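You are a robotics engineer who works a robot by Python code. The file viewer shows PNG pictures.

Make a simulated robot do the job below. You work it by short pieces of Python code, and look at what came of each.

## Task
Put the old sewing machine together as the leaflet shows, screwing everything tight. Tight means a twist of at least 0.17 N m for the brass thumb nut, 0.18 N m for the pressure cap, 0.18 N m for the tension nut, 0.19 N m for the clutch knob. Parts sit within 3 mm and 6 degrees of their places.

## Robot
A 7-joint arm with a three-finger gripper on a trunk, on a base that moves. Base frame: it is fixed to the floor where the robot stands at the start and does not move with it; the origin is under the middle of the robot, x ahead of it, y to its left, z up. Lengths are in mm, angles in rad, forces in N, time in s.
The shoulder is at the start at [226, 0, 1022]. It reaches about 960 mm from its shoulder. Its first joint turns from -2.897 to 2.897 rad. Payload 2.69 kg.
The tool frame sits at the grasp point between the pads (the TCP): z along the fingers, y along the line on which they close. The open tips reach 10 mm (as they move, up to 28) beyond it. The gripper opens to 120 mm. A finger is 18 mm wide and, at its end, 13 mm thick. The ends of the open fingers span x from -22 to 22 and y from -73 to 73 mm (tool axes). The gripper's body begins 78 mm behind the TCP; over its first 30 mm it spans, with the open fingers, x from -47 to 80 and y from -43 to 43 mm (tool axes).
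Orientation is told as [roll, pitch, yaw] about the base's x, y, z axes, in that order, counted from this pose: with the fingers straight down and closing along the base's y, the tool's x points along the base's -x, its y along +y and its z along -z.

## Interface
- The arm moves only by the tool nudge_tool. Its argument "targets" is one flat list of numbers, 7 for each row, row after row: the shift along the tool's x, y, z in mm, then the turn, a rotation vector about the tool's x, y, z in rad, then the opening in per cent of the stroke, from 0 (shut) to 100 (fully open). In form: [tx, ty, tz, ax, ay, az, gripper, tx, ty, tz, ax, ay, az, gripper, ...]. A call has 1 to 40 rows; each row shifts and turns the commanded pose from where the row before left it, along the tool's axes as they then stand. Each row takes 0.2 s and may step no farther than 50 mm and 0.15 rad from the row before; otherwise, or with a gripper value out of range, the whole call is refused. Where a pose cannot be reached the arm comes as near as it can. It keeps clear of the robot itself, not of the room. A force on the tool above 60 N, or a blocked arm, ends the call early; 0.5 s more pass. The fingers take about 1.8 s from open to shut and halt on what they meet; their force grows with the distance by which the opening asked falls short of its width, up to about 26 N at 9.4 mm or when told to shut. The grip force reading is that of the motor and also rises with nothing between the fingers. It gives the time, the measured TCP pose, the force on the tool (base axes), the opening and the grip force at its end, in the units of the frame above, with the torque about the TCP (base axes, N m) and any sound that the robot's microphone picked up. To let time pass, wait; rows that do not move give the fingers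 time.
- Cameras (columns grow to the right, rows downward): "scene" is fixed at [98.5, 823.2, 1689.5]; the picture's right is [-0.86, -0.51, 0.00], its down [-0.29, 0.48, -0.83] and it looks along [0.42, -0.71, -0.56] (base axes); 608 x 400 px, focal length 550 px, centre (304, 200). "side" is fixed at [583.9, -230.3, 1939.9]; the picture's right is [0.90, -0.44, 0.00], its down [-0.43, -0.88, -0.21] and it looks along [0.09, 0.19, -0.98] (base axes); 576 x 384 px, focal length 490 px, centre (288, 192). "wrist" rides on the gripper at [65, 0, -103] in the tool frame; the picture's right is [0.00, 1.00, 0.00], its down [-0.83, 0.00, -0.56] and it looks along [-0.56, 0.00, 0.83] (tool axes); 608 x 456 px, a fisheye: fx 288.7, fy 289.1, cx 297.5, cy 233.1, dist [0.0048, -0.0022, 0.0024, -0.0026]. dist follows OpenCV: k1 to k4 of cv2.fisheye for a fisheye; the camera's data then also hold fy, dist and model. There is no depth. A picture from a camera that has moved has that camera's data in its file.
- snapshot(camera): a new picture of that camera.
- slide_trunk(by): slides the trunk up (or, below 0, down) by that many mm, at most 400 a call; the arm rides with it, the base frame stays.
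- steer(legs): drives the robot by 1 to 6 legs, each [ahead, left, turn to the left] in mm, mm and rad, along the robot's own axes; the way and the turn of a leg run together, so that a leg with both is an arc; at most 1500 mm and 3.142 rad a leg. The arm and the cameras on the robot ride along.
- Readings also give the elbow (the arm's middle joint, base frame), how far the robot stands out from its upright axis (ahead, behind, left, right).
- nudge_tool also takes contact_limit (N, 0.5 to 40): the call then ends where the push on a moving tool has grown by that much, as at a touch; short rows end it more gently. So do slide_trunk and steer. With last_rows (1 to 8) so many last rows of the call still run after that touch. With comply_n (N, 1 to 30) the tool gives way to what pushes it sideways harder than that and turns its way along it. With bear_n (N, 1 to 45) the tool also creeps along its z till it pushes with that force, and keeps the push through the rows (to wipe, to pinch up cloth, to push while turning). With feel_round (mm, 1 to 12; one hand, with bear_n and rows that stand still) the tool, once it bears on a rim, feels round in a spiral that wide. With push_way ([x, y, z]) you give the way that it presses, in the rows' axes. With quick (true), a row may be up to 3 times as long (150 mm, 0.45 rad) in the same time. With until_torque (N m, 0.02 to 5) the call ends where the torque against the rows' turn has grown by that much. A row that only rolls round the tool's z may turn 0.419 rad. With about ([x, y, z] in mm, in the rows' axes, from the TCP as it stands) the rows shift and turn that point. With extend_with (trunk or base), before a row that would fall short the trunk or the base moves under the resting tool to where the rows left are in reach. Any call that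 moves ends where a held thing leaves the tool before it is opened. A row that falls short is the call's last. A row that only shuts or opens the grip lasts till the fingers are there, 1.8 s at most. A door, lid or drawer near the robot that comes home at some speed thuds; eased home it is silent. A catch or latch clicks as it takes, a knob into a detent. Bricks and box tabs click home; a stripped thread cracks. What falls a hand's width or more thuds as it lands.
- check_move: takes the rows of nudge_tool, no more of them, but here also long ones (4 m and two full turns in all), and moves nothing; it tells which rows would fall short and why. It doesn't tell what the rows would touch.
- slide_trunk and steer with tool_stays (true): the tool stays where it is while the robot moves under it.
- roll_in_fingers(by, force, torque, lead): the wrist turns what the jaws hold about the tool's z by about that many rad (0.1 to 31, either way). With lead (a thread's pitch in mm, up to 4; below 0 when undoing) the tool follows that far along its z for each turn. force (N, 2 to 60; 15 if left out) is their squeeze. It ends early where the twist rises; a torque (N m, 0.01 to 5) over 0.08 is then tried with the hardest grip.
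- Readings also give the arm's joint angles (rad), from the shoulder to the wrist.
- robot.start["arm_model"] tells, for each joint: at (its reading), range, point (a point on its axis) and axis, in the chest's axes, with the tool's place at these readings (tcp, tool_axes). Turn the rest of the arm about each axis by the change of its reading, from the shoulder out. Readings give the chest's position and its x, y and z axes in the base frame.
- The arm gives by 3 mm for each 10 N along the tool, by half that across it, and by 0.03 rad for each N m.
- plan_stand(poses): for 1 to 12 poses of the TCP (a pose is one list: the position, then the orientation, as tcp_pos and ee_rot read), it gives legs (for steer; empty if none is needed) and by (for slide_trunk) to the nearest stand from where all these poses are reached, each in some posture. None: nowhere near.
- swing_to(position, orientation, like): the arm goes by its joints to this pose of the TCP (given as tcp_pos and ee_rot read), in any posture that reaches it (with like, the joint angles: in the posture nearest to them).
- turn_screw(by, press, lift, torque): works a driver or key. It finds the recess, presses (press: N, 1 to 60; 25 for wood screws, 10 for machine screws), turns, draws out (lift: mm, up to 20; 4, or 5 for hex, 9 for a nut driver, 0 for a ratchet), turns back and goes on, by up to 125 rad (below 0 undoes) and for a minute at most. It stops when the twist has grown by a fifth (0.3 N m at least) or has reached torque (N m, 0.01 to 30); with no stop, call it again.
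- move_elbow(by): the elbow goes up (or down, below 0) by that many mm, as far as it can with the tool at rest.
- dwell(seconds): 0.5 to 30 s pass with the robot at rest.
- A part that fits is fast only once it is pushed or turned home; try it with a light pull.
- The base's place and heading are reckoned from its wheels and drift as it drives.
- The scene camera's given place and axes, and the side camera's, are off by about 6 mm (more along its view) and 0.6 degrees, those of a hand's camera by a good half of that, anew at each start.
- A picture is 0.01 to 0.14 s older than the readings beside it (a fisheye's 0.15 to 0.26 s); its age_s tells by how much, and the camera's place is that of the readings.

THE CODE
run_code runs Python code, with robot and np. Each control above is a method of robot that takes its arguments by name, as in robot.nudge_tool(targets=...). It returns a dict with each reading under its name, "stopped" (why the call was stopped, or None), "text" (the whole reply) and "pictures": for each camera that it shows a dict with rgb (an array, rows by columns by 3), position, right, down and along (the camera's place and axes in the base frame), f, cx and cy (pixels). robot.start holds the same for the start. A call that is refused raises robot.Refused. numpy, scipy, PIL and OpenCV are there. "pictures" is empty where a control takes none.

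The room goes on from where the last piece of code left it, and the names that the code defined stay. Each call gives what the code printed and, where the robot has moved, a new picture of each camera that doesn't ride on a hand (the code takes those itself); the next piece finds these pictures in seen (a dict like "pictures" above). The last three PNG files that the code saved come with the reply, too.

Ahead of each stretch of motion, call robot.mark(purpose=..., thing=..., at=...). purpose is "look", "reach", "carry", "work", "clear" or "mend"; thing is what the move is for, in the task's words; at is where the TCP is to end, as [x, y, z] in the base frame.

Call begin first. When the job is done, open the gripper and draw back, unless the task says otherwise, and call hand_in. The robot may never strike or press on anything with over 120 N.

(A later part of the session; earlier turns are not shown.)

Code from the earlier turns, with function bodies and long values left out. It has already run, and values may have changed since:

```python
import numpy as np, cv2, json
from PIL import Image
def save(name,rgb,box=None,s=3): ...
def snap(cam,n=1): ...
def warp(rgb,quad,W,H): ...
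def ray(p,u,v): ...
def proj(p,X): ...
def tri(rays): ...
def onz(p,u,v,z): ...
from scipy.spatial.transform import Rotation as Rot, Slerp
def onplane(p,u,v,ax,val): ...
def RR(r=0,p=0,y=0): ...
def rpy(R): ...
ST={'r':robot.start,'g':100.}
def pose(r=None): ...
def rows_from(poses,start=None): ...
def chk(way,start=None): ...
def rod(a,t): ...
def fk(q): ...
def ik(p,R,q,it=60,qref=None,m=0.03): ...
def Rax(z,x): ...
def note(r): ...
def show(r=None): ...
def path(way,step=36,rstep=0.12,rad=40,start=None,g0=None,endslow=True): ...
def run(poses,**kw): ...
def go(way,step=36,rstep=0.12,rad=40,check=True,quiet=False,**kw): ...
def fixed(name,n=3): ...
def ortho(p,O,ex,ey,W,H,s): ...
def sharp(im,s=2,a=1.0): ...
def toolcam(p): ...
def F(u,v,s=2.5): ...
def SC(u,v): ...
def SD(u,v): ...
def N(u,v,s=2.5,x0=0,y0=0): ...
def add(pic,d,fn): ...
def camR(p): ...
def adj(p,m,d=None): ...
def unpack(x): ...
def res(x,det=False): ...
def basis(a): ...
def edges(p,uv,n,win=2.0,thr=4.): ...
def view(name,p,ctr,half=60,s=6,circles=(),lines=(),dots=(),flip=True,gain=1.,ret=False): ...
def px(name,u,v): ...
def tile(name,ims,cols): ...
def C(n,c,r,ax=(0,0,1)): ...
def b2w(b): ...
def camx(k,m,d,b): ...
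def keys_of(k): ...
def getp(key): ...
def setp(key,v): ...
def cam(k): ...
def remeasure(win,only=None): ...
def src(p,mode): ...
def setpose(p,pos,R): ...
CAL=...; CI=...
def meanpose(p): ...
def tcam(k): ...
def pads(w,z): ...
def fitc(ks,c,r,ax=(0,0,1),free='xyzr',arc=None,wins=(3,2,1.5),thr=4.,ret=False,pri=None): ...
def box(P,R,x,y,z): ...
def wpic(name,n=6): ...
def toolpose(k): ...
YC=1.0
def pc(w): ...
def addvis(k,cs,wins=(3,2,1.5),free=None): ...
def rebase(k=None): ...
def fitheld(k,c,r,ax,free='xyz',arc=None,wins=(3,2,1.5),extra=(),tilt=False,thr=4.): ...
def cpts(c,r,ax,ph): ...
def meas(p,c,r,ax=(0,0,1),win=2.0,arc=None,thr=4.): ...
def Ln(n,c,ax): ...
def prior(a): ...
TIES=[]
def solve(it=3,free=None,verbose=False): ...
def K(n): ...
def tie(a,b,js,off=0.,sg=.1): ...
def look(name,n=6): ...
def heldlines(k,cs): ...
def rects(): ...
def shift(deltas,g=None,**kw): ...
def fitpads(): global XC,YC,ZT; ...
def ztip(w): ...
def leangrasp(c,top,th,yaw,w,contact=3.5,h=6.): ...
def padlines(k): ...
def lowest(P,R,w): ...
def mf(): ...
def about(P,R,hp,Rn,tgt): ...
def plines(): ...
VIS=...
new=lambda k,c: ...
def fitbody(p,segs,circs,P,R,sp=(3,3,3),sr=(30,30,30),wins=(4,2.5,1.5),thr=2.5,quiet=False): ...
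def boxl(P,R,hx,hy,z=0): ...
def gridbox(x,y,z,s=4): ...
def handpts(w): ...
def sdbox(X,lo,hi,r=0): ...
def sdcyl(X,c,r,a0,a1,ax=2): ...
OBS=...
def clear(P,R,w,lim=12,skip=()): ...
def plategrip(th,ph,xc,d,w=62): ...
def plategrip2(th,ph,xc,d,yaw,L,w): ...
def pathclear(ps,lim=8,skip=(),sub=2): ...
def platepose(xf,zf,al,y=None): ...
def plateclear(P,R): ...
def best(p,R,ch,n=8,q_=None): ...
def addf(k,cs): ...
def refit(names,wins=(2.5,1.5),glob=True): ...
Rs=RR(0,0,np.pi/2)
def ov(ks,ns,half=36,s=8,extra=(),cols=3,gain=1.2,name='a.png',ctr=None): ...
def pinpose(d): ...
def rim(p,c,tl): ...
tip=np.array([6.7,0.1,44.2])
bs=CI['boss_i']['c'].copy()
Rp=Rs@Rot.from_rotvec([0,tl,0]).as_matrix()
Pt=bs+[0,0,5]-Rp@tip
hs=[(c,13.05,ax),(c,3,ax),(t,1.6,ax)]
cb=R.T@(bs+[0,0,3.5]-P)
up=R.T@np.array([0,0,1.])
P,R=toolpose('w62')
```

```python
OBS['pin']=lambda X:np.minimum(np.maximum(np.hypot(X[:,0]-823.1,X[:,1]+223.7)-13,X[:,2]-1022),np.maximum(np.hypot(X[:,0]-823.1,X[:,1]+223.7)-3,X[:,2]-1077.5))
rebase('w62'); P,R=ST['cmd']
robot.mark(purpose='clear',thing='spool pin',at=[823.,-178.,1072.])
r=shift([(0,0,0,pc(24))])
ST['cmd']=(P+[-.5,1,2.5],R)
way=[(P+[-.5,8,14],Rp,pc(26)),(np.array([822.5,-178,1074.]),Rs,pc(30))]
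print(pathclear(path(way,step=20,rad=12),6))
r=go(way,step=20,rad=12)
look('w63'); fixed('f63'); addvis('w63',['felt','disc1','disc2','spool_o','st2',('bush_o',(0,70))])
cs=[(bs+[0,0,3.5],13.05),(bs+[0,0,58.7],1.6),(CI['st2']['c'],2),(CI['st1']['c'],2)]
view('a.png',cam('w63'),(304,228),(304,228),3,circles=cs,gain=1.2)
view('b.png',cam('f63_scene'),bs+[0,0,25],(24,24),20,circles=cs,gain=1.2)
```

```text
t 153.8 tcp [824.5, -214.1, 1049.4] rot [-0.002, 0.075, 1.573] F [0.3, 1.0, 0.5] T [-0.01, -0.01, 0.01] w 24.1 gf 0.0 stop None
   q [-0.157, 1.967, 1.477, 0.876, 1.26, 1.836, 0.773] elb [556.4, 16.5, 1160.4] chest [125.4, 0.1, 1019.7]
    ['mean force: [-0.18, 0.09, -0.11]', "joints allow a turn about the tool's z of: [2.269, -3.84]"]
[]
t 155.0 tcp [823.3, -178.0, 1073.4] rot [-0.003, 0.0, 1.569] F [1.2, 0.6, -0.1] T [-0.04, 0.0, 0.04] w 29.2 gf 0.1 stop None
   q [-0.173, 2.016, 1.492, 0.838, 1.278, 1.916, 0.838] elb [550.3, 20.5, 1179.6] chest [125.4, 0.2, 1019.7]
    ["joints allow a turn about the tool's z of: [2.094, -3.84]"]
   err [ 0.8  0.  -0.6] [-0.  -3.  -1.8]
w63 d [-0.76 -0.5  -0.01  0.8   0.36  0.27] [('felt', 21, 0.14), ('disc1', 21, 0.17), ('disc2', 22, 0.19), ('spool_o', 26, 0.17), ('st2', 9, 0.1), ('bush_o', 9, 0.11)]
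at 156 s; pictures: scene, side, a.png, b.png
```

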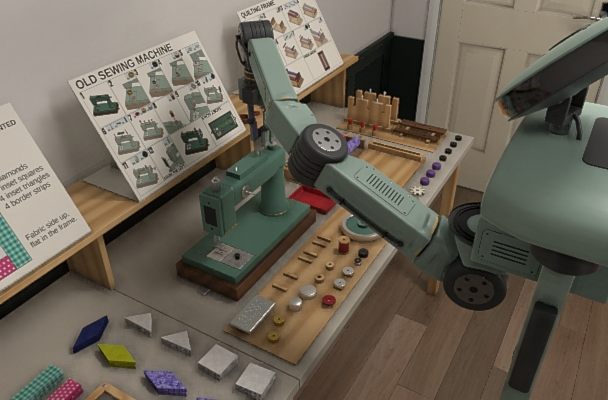

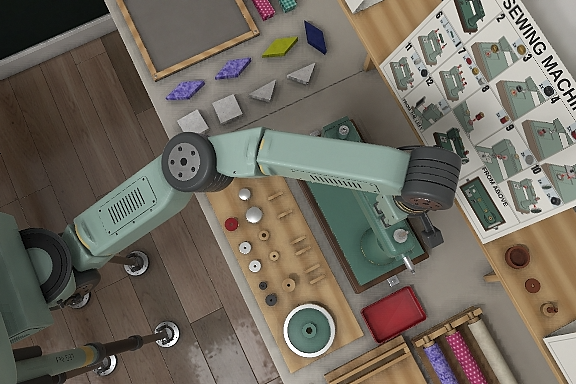

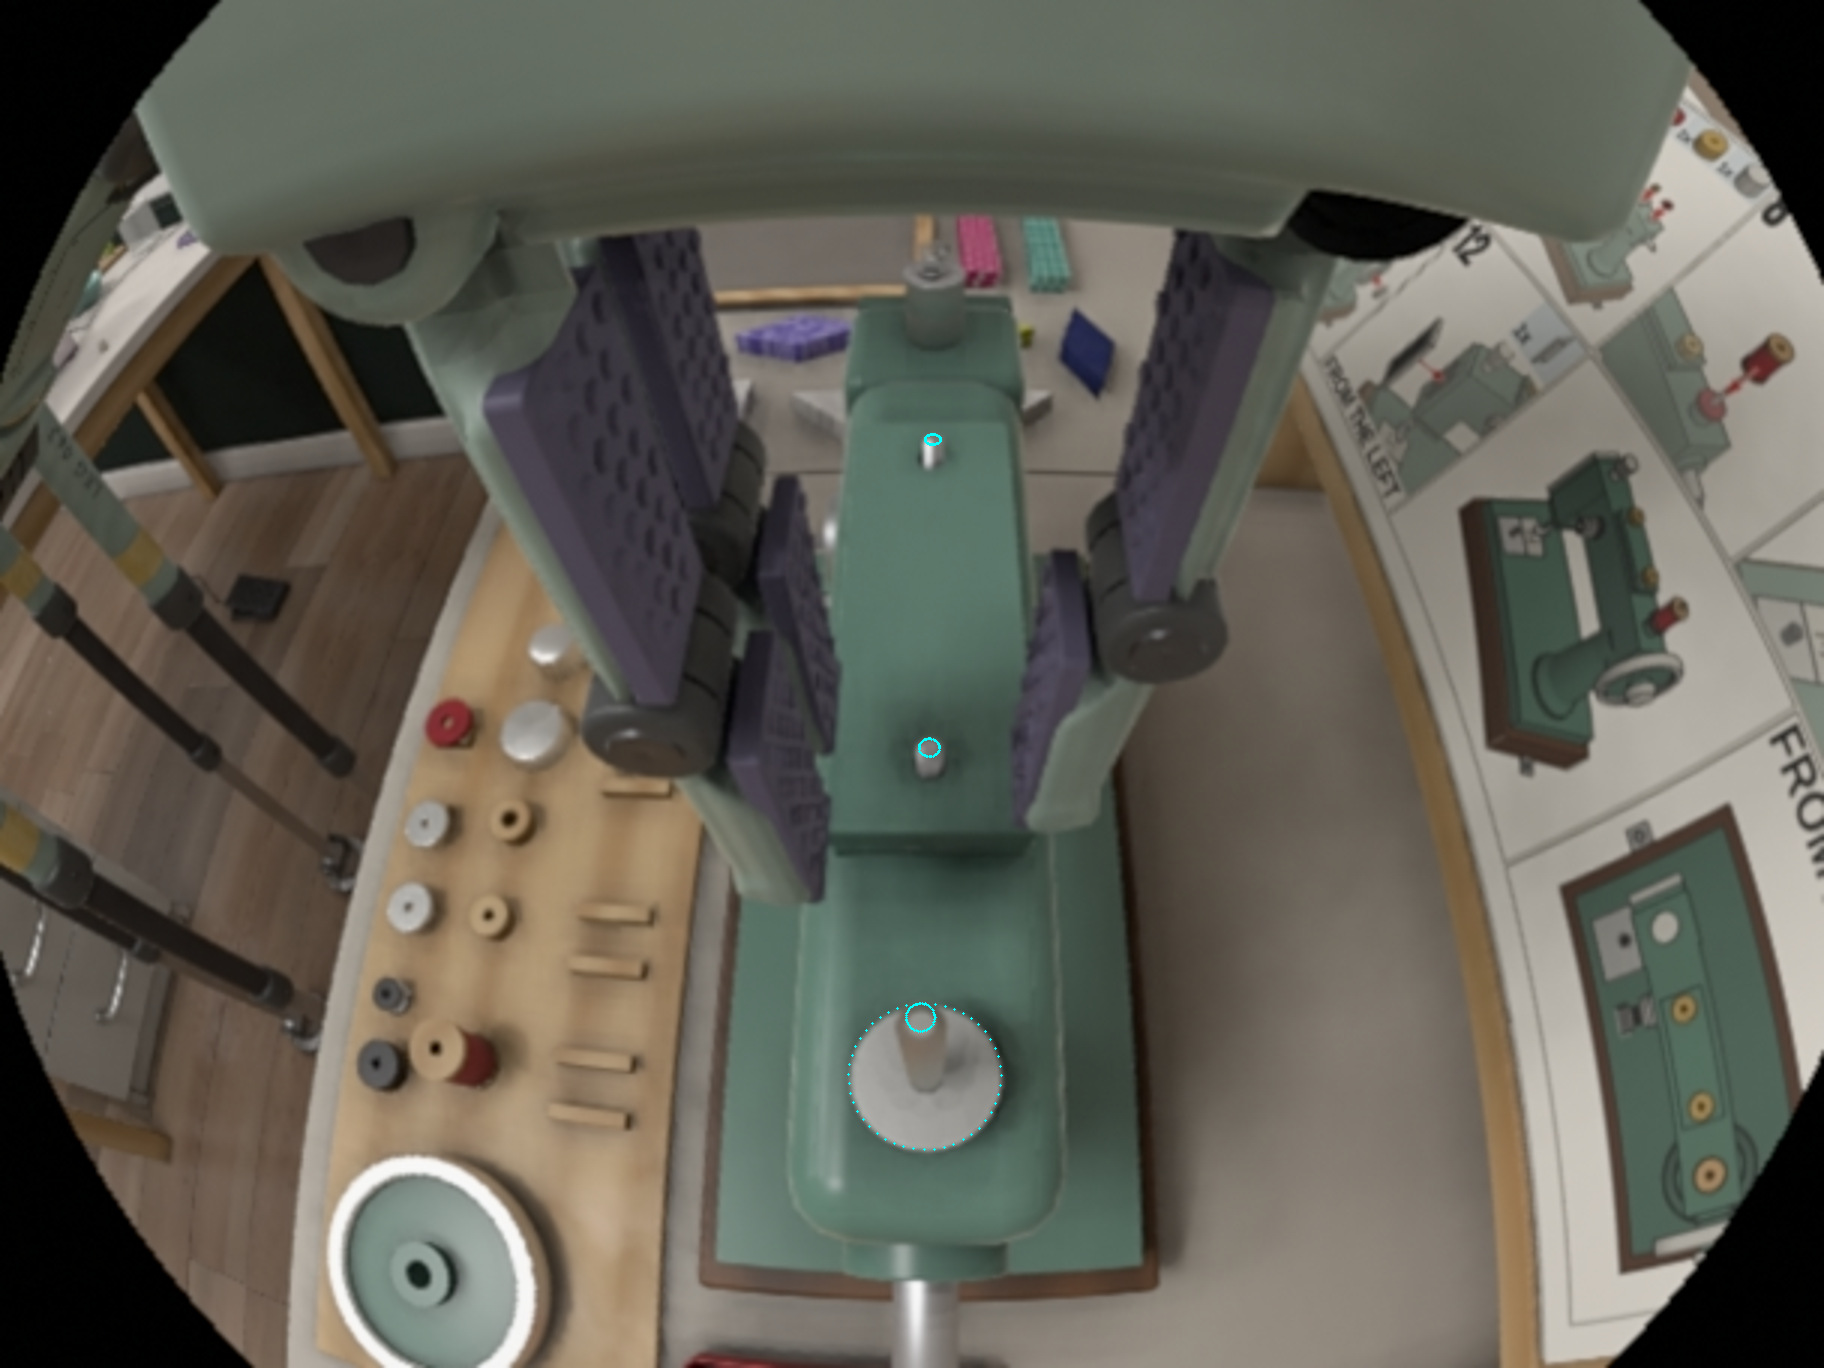

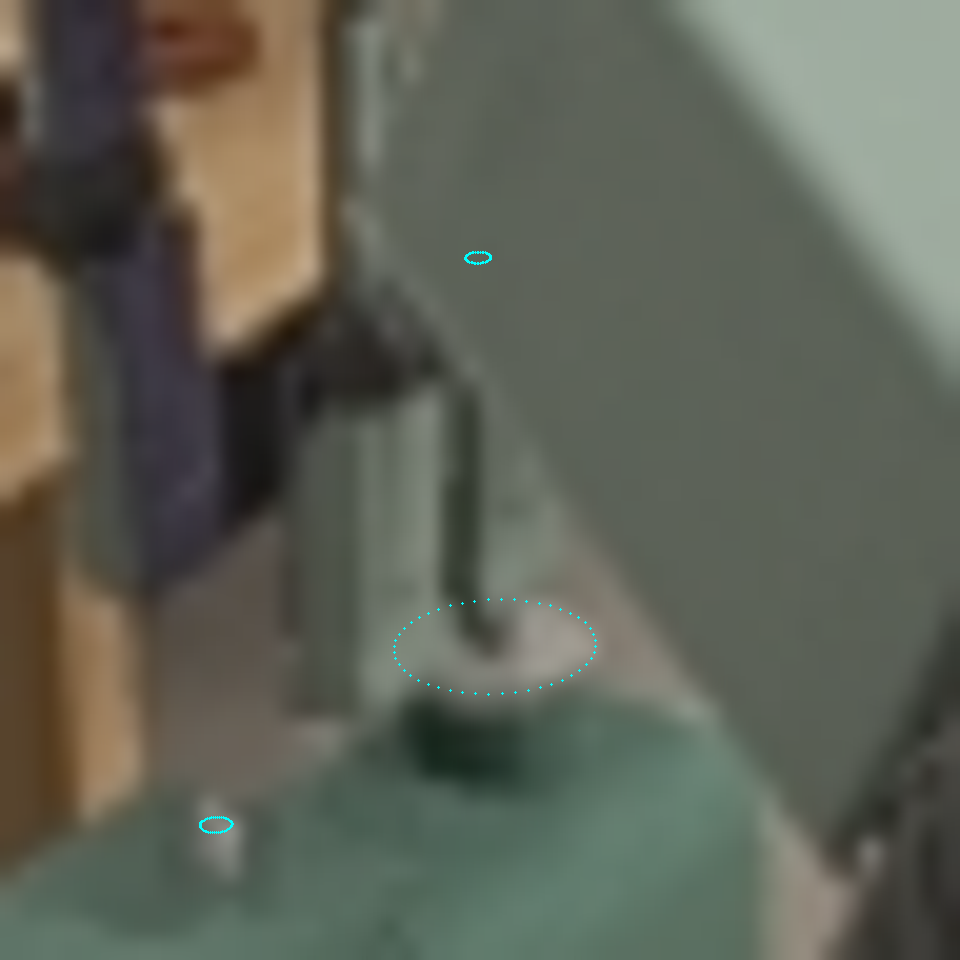

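```python
C('pin2',bs+[0,0,3.5],13.05); C('pintip',bs+[0,0,58.7],1.5)
addf('w63',['pin2','hub_o','hub_h']); addf('f63_side',[('pin2',(0,180))]); TIES.append(([(('c','pin2'),3,1),(('c','pin_o'),3,-1)],0,.03)); tie('pin2','boss_i',[0,1],0,.15)
refit(['pin2'])
rebase('w63'); P,R=ST['cmd']
nb=CI['nutB_o']['c'].copy(); print(nb)
Rn=RR(0,0,2.9); NC=np.array([XC,0.33,19.0]); Pg=nb-Rn@NC; print(Pg, clear(Pg,Rn,36,10,skip=('nutB',)))
way=[(np.array([765,-130,1076.]),RR(0,0,1.7),pc(33)),(np.array([660,20,960.]),RR(0,0,2.45),pc(36)),(Pg+[0,0,65],Rn,pc(36)),(Pg+[0,0,22],Rn,pc(36))]
print(pathclear(path(way),10))
robot.mark(purpose='reach',thing='brass thumb nut',at=[float(x) for x in Pg])
r=go(way)
look('w64'); addvis('w64',['nutB_o','nutB_h'])
P,R=toolpose('w64'); print(P-Pg,rpy(R)*1000)
view('a.png',cam('w64'),(304,228),(304,228),3,circles=[(CI[n]['c'],CI[n]['r']) for n in ('nutB_o','nutA_o','cap_o','clutch_o','felt')],gain=1.2)
```

```text
[('w19', 'bob_b', 12, 0.6), ('w22', 'Lleft', 26, 0.92), ('w34', 'Nf', 36, 1.17), ('w53', 'bush_o', 10, 0.5), ('w27', 'bedc', 2, 1.01), ('w31', 'recfl', 2, 1.29)]
pin2 [ 823.23 -223.7  1020.44] 13.04 [0.29 0.31 0.89 0.03]
[606.42  91.78 777.3 ]
[607.28  91.91 796.3 ] [(0.5, 'f1tip', 'board'), (0.5, 'f2tip', 'board'), (0.5, 'thtip', 'board'), (9.6, 'thtip', 'nutA')]
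[]
t 158.9 tcp [606.6, 92.3, 817.1] rot [0.001, -0.001, 2.897] F [0.1, -0.3, 0.0] T [-0.01, -0.06, 0.01] w 36.2 gf 0.0 stop None
   q [-1.337, 1.775, 1.583, 2.185, 1.408, 1.443, -0.59] elb [342.2, 334.2, 1092.2] chest [125.7, -0.5, 1020.8]
    ["joints allow a turn about the tool's z of: [3.491, -2.443]"]
   err [-0.68  0.39 -1.2 ] [-0.73  1.21 -3.  ]
w64 d [ 0.68 -0.22  0.11 -0.14 -0.66  0.03] [('nutB_o', 64, 0.28), ('nutB_h', 13, 0.39)]
[-0.02  0.7  20.98] [  -0.78   -0.29 2897.  ]
at 159 s; pictures: scene, side, a.png
```

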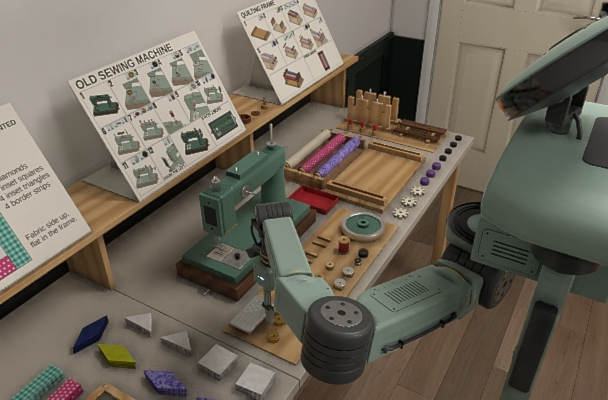

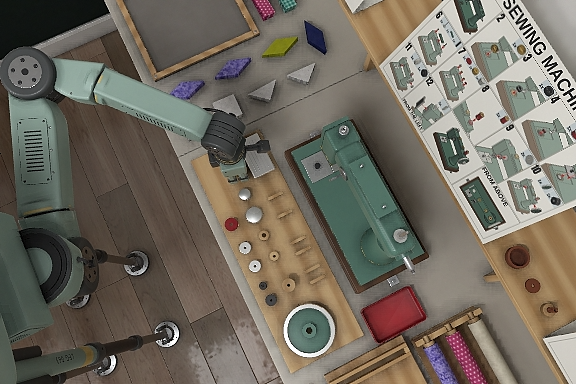

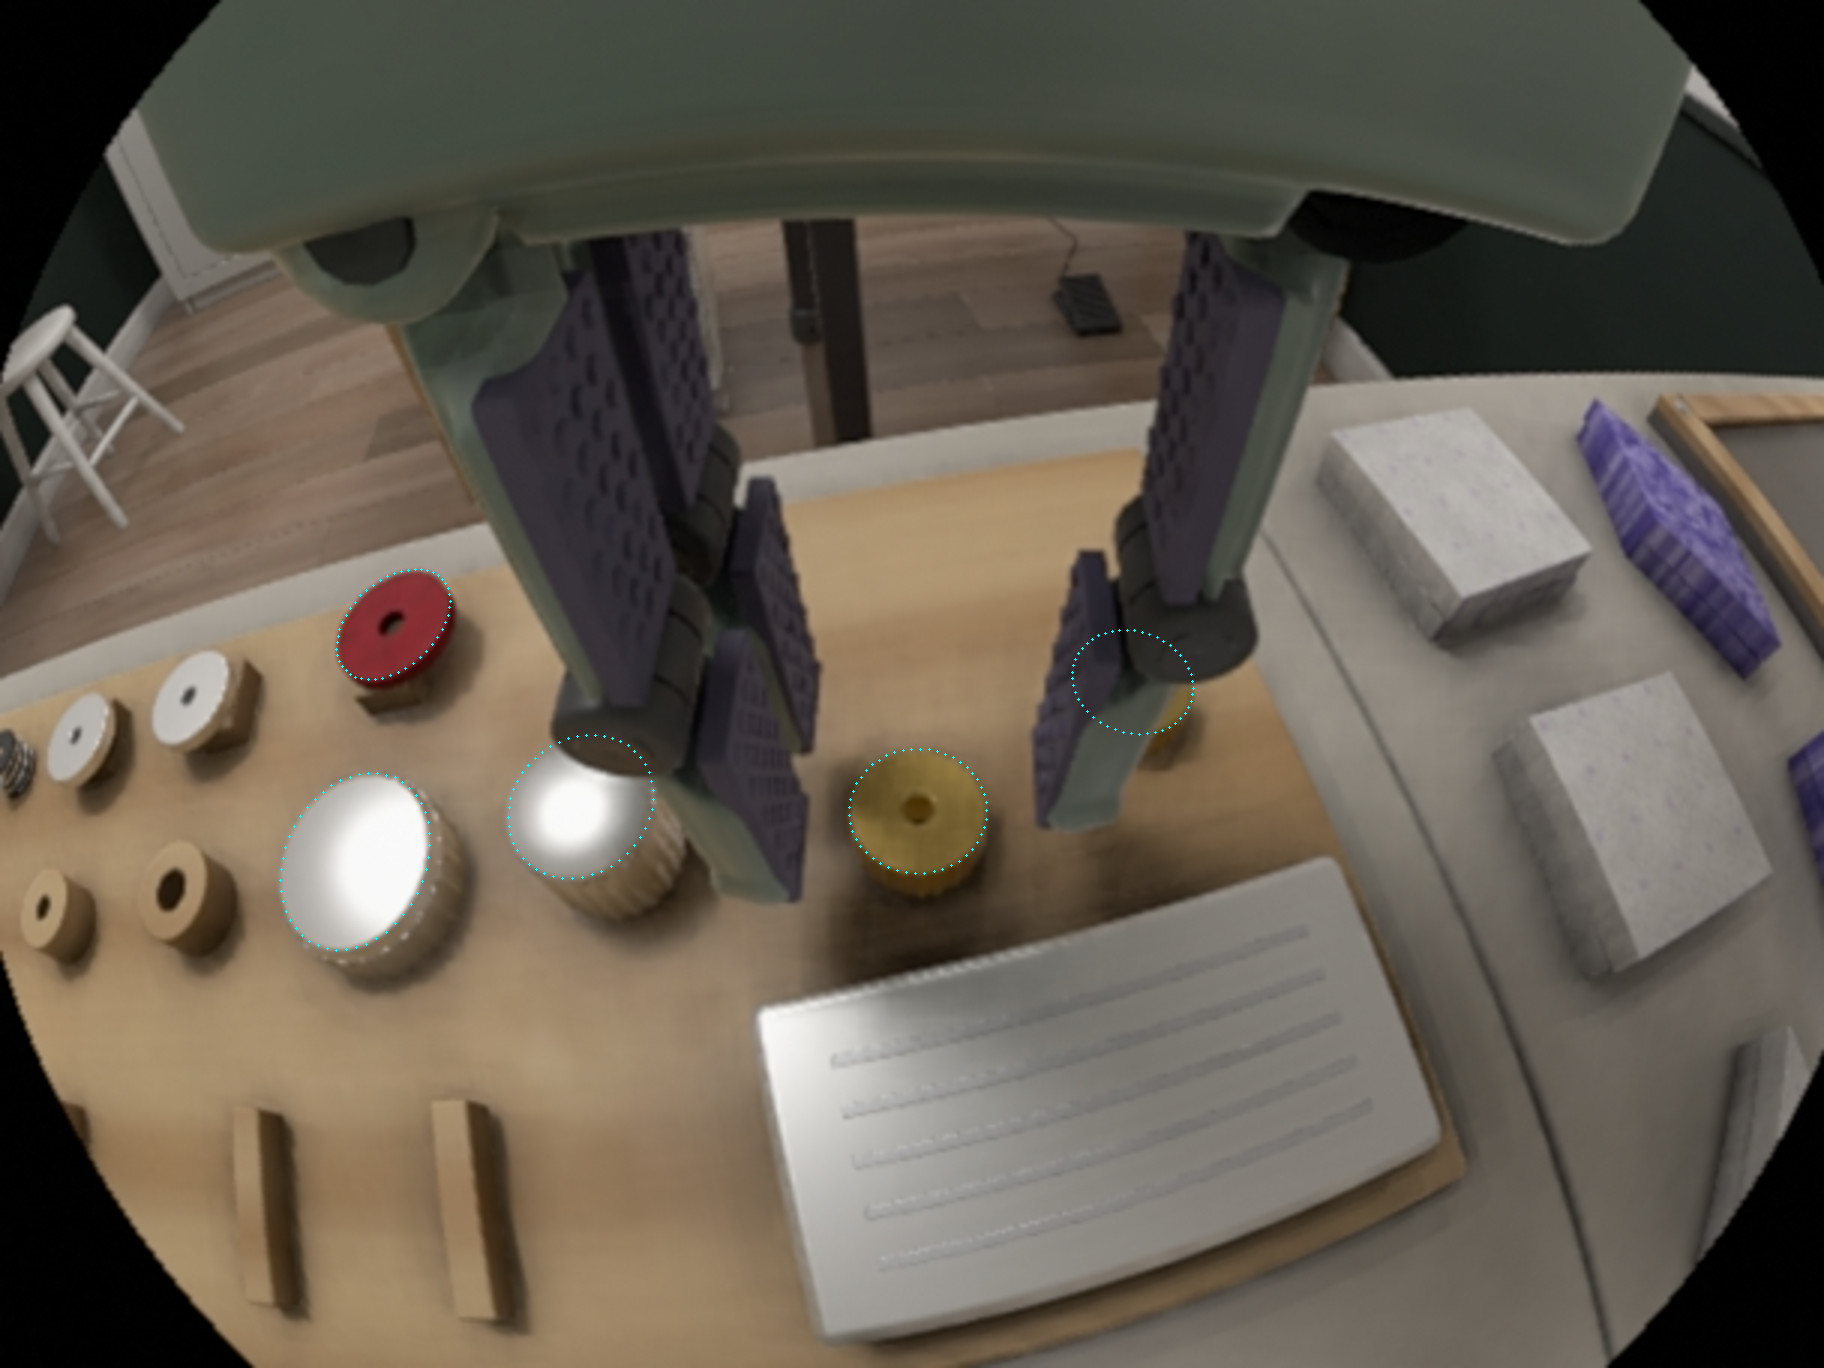

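```python
addvis('w64',['felt','disc1','disc2','clutch_o','sstand'])
rebase('w64'); P,R=ST['cmd']; Pg=nb-Rn@np.array([XC,0.33,19.3]); print(P-Pg)
r=go([(Pg+[0,0,6],Rn,pc(34)),(Pg,Rn,pc(32))],step=10,contact_limit=3)
look('w65'); addvis('w65',['nutB_o','nutB_h','felt','disc1','clutch_o','sstand'])
P,R=toolpose('w65'); print(P-Pg,rpy(R)*1000,R.T@(nb-P))
```

```text
w64 d [ 1.07 -0.46 -0.05  1.35  2.52 -1.95] [('nutB_o', 64, 0.35), ('nutB_h', 13, 0.44), ('felt', 54, 0.14), ('disc1', 41, 0.1), ('disc2', 36, 0.16), ('clutch_o', 81, 0.53), ('sstand', 39, 0.22)]
[ 0.07  0.73 20.74]
t 161.3 tcp [606.9, 92.3, 798.3] rot [-0.001, -0.002, 2.905] F [0.6, 0.2, 0.6] T [0.02, -0.03, 0.01] w 32.2 gf 0.0 stop None
   q [-1.328, 1.756, 1.628, 2.187, 1.45, 1.421, -0.609] elb [345.9, 332.6, 1084.9] chest [125.6, -0.5, 1020.7]
    ["joints allow a turn about the tool's z of: [3.491, -2.443]"]
   err [-0.38  0.39  1.7 ] [1.45 1.71 5.  ]
w65 d [ 0.89 -0.07 -0.23  2.23  2.88  0.65] [('nutB_o', 72, 0.4), ('nutB_h', 15, 0.39), ('felt', 54, 0.12), ('disc1', 42, 0.16), ('clutch_o', 86, 0.41), ('sstand', 42, 0.28)]
[0.31 0.82 1.54] [  -2.05   -5.38 2905.79] [-0.8   1.23 20.84]
at 162 s; pictures: scene, side
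```

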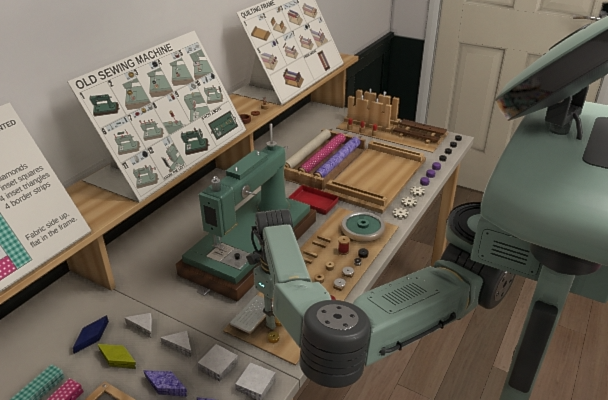

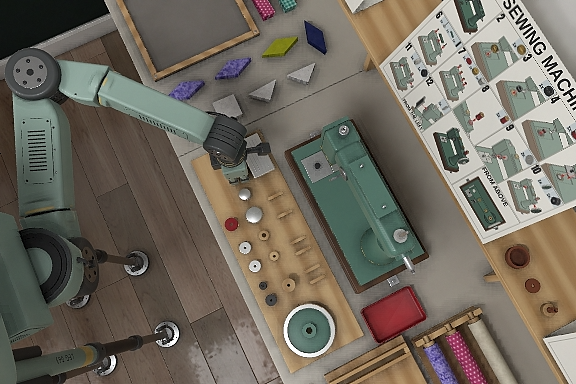

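```python
rebase('w65')
r=shift([(-.2,-.5,-1.3,pc(29)),(0,0,0,pc(17))])
look('w66'); print(mf())
VIS[:]=[v for v in VIS if v[:2] not in (('w64','clutch_o'),('w65','clutch_o'))]
sd=solve(3,verbose=True); nb=CI['nutB_o']['c'].copy(); print(nb,CI['nutB_o']['r'],CAL['m'])
addvis('w66',['felt','disc1','sstand',('cap_o',(0,80))])
P,R=toolpose('w66'); print(P-Pg,rpy(R)*1000,R.T@(nb-P))
hn=fitheld('w66',R.T@(nb-P),12.26,(0,0,1),'xy',arc=[(0,55),(180,55)],extra=[(0,2.6,None)])
view('a.png',tcam('w66'),hn[0],(60,60),8,circles=hn[2],gain=1.4)
```

```text
t 162.4 tcp [607.3, 91.6, 797.7] rot [-0.001, -0.001, 2.905] F [-0.5, -0.6, 0.1] T [0.01, 0.01, 0.0] w 23.6 gf 15.0 stop None
   q [-1.328, 1.754, 1.63, 2.19, 1.454, 1.419, -0.611] elb [346.5, 337.8, 1084.6] chest [125.6, -0.5, 1020.7]
    ["joints allow a turn about the tool's z of: [3.491, -2.443]"]
[-0.01  0.11  0.14]
[('w19', 'bob_b', 12, 0.6), ('w22', 'Lleft', 26, 0.91), ('w34', 'Nf', 36, 1.17), ('w53', 'bush_o', 10, 0.52), ('w27', 'bedc', 2, 1.01), ('w31', 'recfl', 2, 1.28)]
[606.32  91.85 777.2 ] 12.211228588348272 [-2.9  -0.04  2.57 -2.02  8.86 -3.29]
w66 d [ 0.09  0.46 -0.32  1.26  1.39 -0.4 ] [('felt', 55, 0.14), ('disc1', 42, 0.19), ('sstand', 42, 0.27), ('cap_o', 29, 0.19)]
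[-0.17  0.87  0.62] [  -1.2    -3.74 2904.64] [-0.47  1.12 20.02]
  held [-0.42  0.71 20.02] r 12.26 axis [  0.   0. 100.] n 57 mad 0.32
at 163 s; pictures: scene, side, a.png
```

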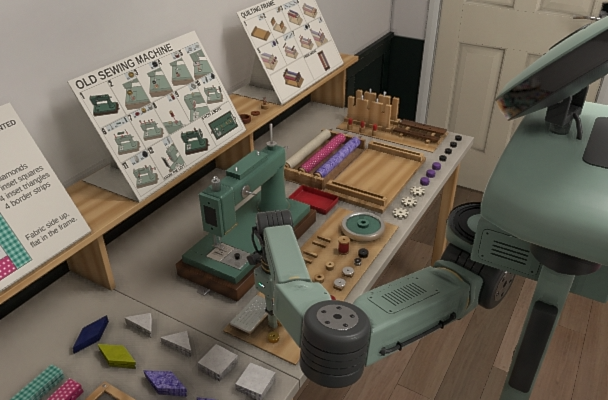

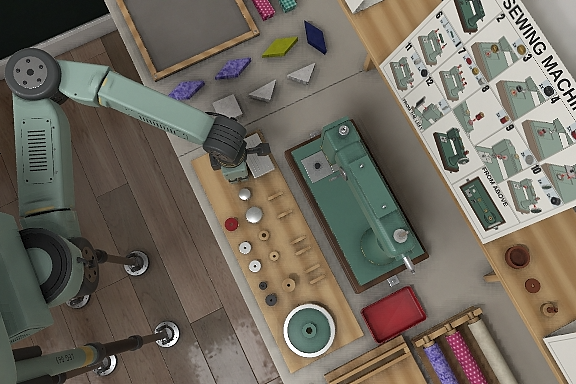

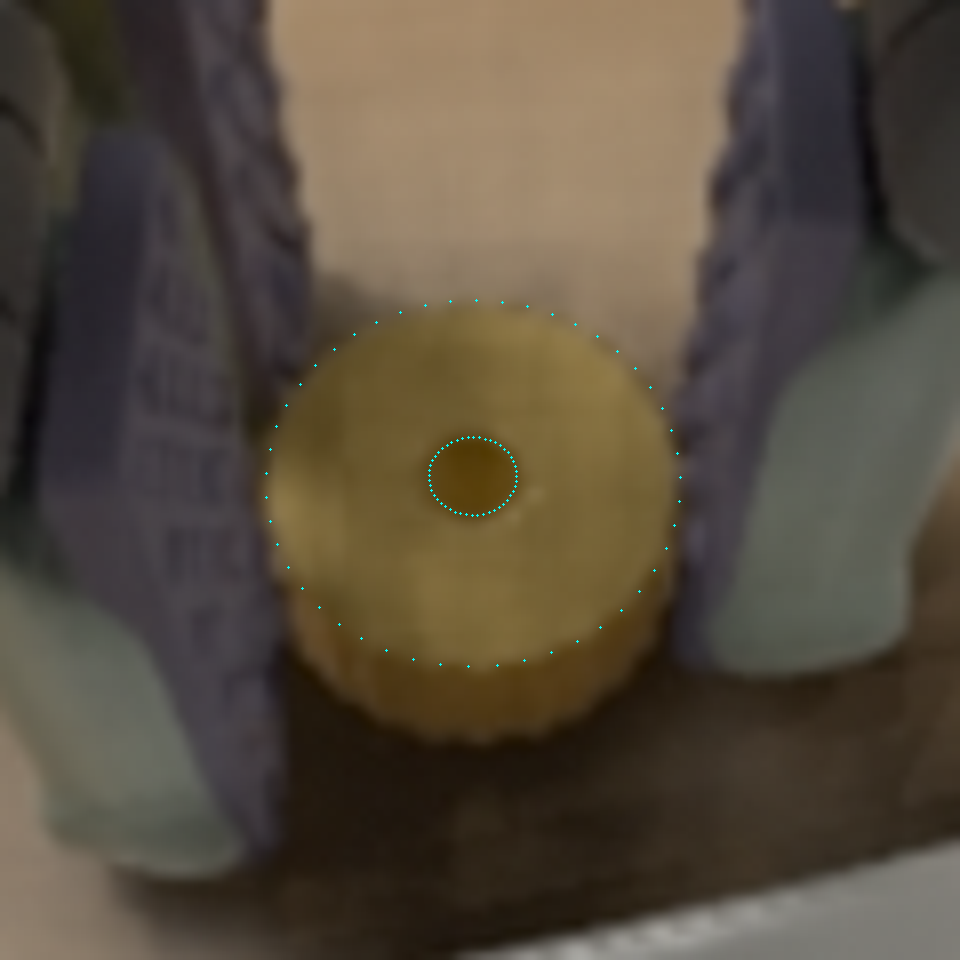

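```python
fitpads(); print(XC,YC,ZT)
OBS.pop('nutB',None); HN=hn[0].copy(); s2=CI['st2']['c'].copy(); print(s2)
rebase('w66'); P,R=ST['cmd']
Rw=RR(0,0,1.5*np.pi); Pt=s2+[0,0,7]-Rw@(HN+[0,0,10.2]); print(Pt)
way=[(P+[0,0,45],R,ST['g']),(np.array([660,25,975.]),RR(0,0,3.6),ST['g']),(np.array([745,-85,1072.]),RR(0,0,4.35),ST['g']),(Pt+[-12,10,5],Rw,ST['g']),(Pt,Rw,ST['g'])]
print(pathclear(path(way),8))
robot.mark(purpose='carry',thing='brass thumb nut',at=[float(x) for x in Pt-[0,0,8]])
r=go(way)
look('w67'); print(mf())
view('a.png',cam('w67'),(304,228),(304,228),3,circles=[(CI[n]['c'],CI[n]['r']) for n in ('st1','st2','pin2','felt','disc1','disc2','spool_o','hub_o')],gain=1.2)
```

```text
pads [-0.69  0.16 26.51  1.59] rms 0.36
-0.6889008377842607 0.16313346675153273 26.511097166900537
[ 823.03 -160.86 1025.07]
[ 822.32 -160.44 1062.29]
[]
t 165.4 tcp [673.7, 3.1, 991.9] rot [-0.003, -0.001, -2.547] F [0.1, -0.2, -0.9] T [-0.01, 0.02, -0.03] w 17.2 gf 0.0 stop stopped in row 11: the held thing left the tool; the commanded pose is now the measured one
   q [-1.021, 1.99, 1.326, 1.831, 1.103, 1.684, -1.482] elb [426.4, 261.2, 1174.0] chest [125.1, 0.1, 1020.1]
    ["joints allow a turn about the tool's z of: [4.538, -1.571]", 'heard: thud', 'stopped in row 11: the held thing left the tool; the commanded pose is now the measured one']
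   err [0. 0. 0.] [0. 0. 0.]
[ 0.03 -0.19 -0.24]
at 166 s; pictures: scene, side, a.png
```

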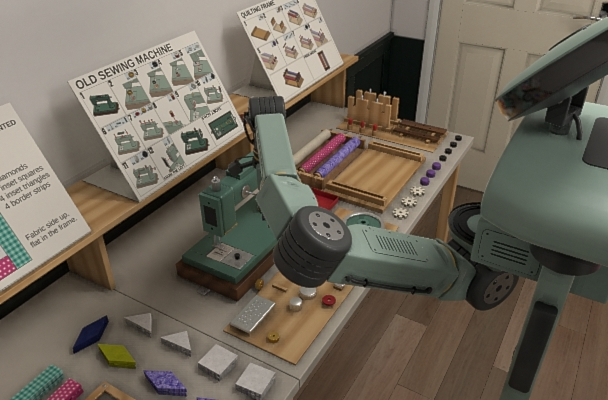

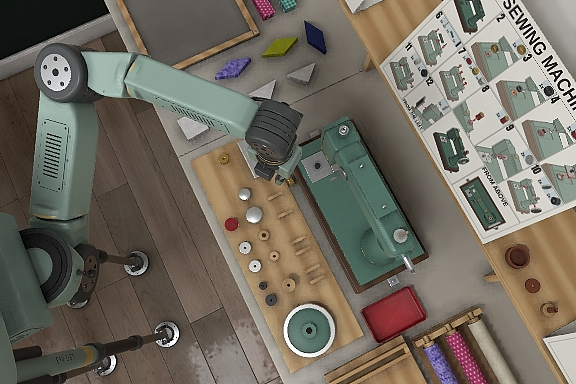

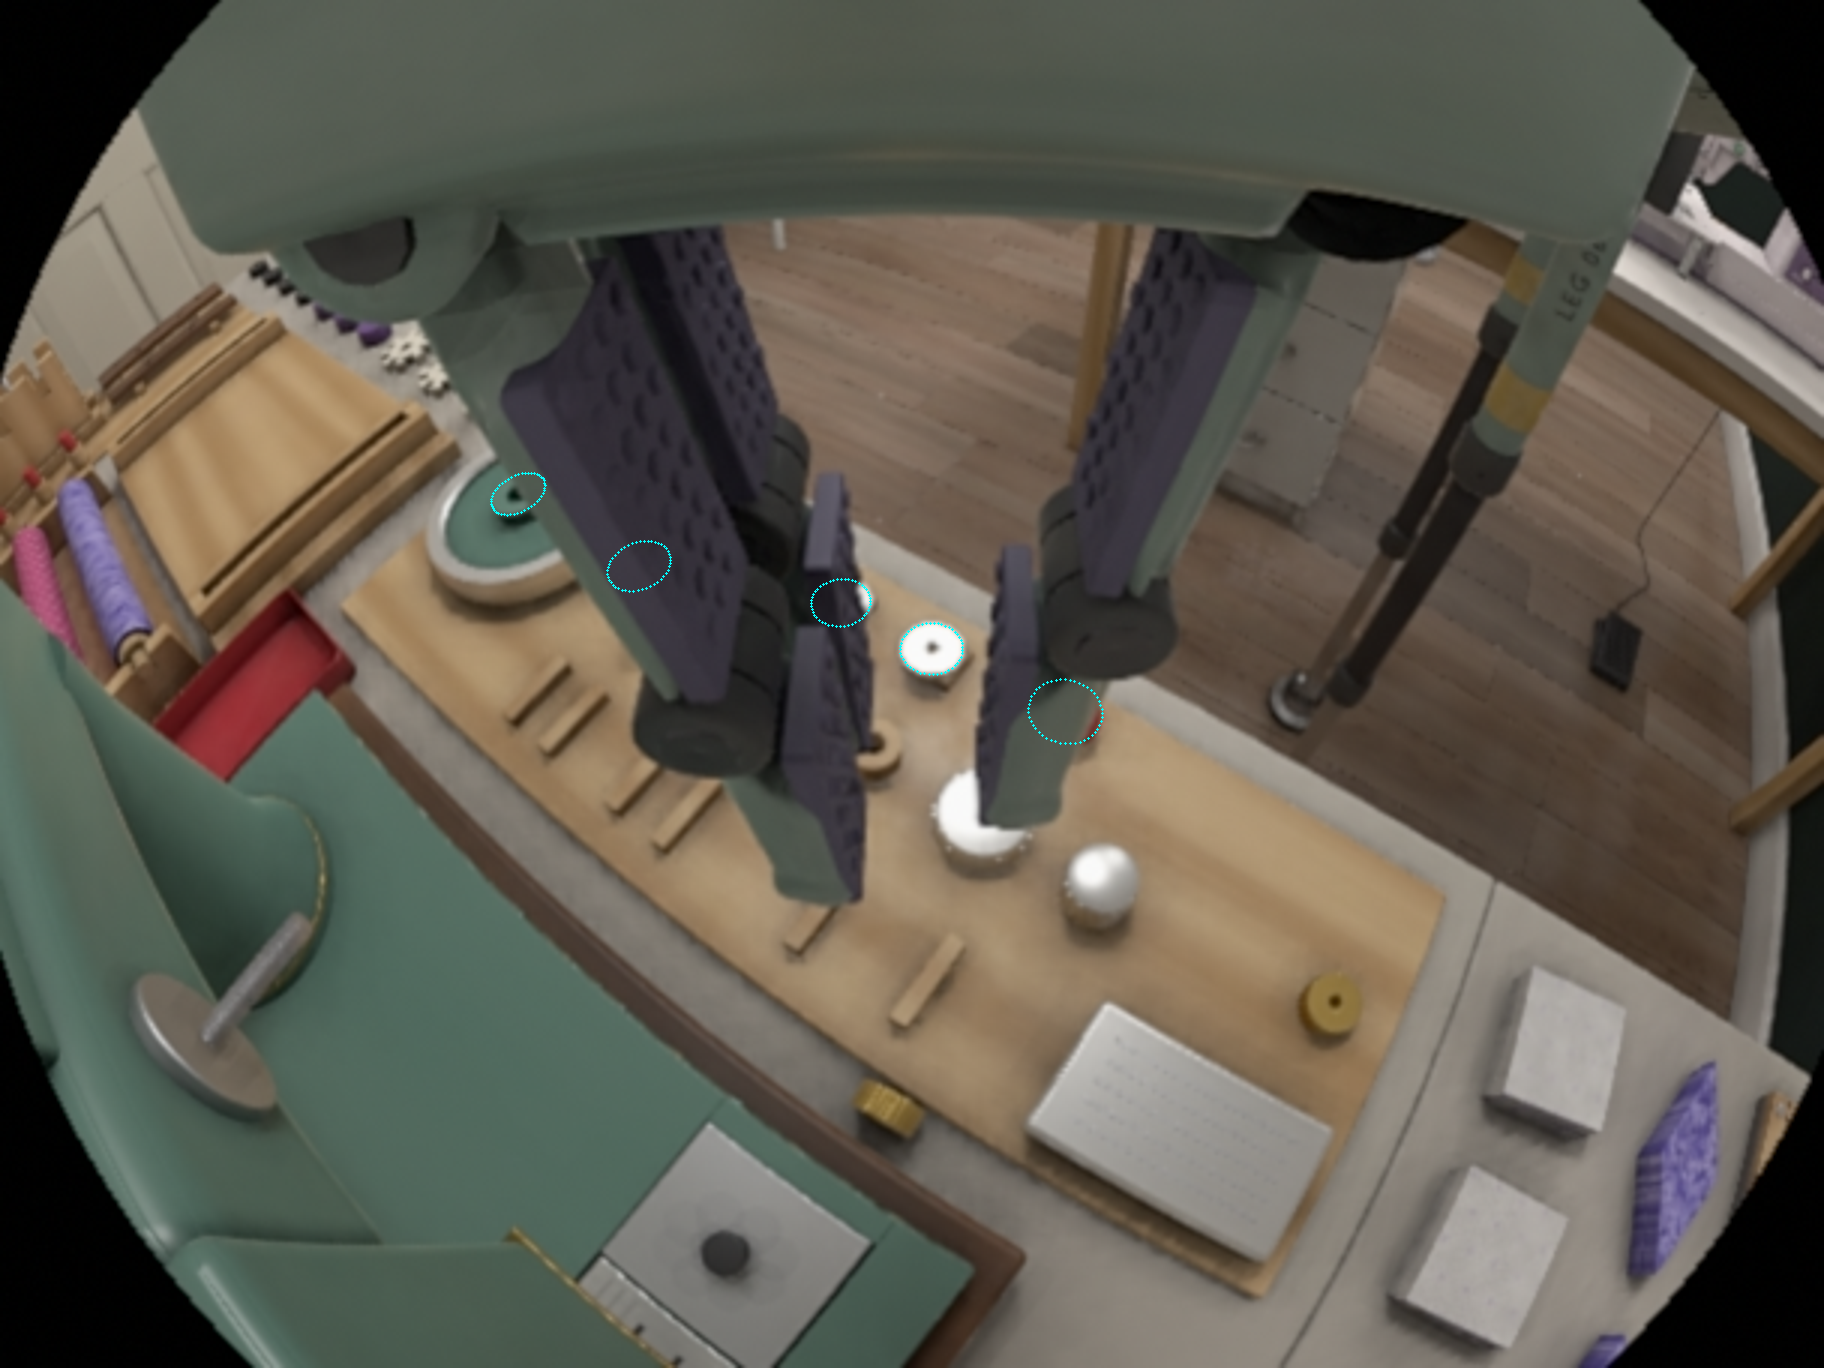

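```python
look('w68'); fixed('f68')
for k in ('w67','w68'): addvis(k,['nutA_o','nutA_h','disc1','cap_o','knob2'])
c=cam('w68'); n0=onz(c,*F(889,1108,3),775); print(n0,toolpose('w68')[0],rpy(toolpose('w68')[1]))
tile('a.png',[view('x',cam(k),n0,30,14,ret=True,gain=1.5) for k in ('w67','w68')],2)
tile('b.png',[view('x',cam(k),n0,20,20,ret=True,gain=1.3,dots=[proj(cam(k),n0)]) for k in ('f68_scene','f68_side')],2)
Image.fromarray(ortho(c,[760,110,762],[0,-1,0],[-1,0,0],180,110,8)).save('c.png')
print(OBS['base'](np.array([[700,0,780.]])),OBS['bed'](np.array([[700,0,815.]])),OBS['base'](np.array([[735,0,830.]])))
```

```text
w67 d [ 0.59 -0.31  1.28  1.62 -0.38 -0.73] [('nutA_o', 28, 0.13), ('nutA_h', 12, 0.14), ('disc1', 28, 0.13), ('cap_o', 33, 0.59), ('knob2', 22, 0.22)]
w68 d [ 0.62 -0.36  1.11  1.72 -0.58 -0.9 ] [('nutA_o', 27, 0.11), ('nutA_h', 12, 0.18), ('disc1', 28, 0.16), ('cap_o', 33, 0.52), ('knob2', 22, 0.24)]
[711.81  15.   775.  ] [674.01   4.5  992.63] [-0.01  0.   -2.55]
[28.] [41.] [28.]
at 166 s; pictures: scene, side, a.png, b.png, c.png
```

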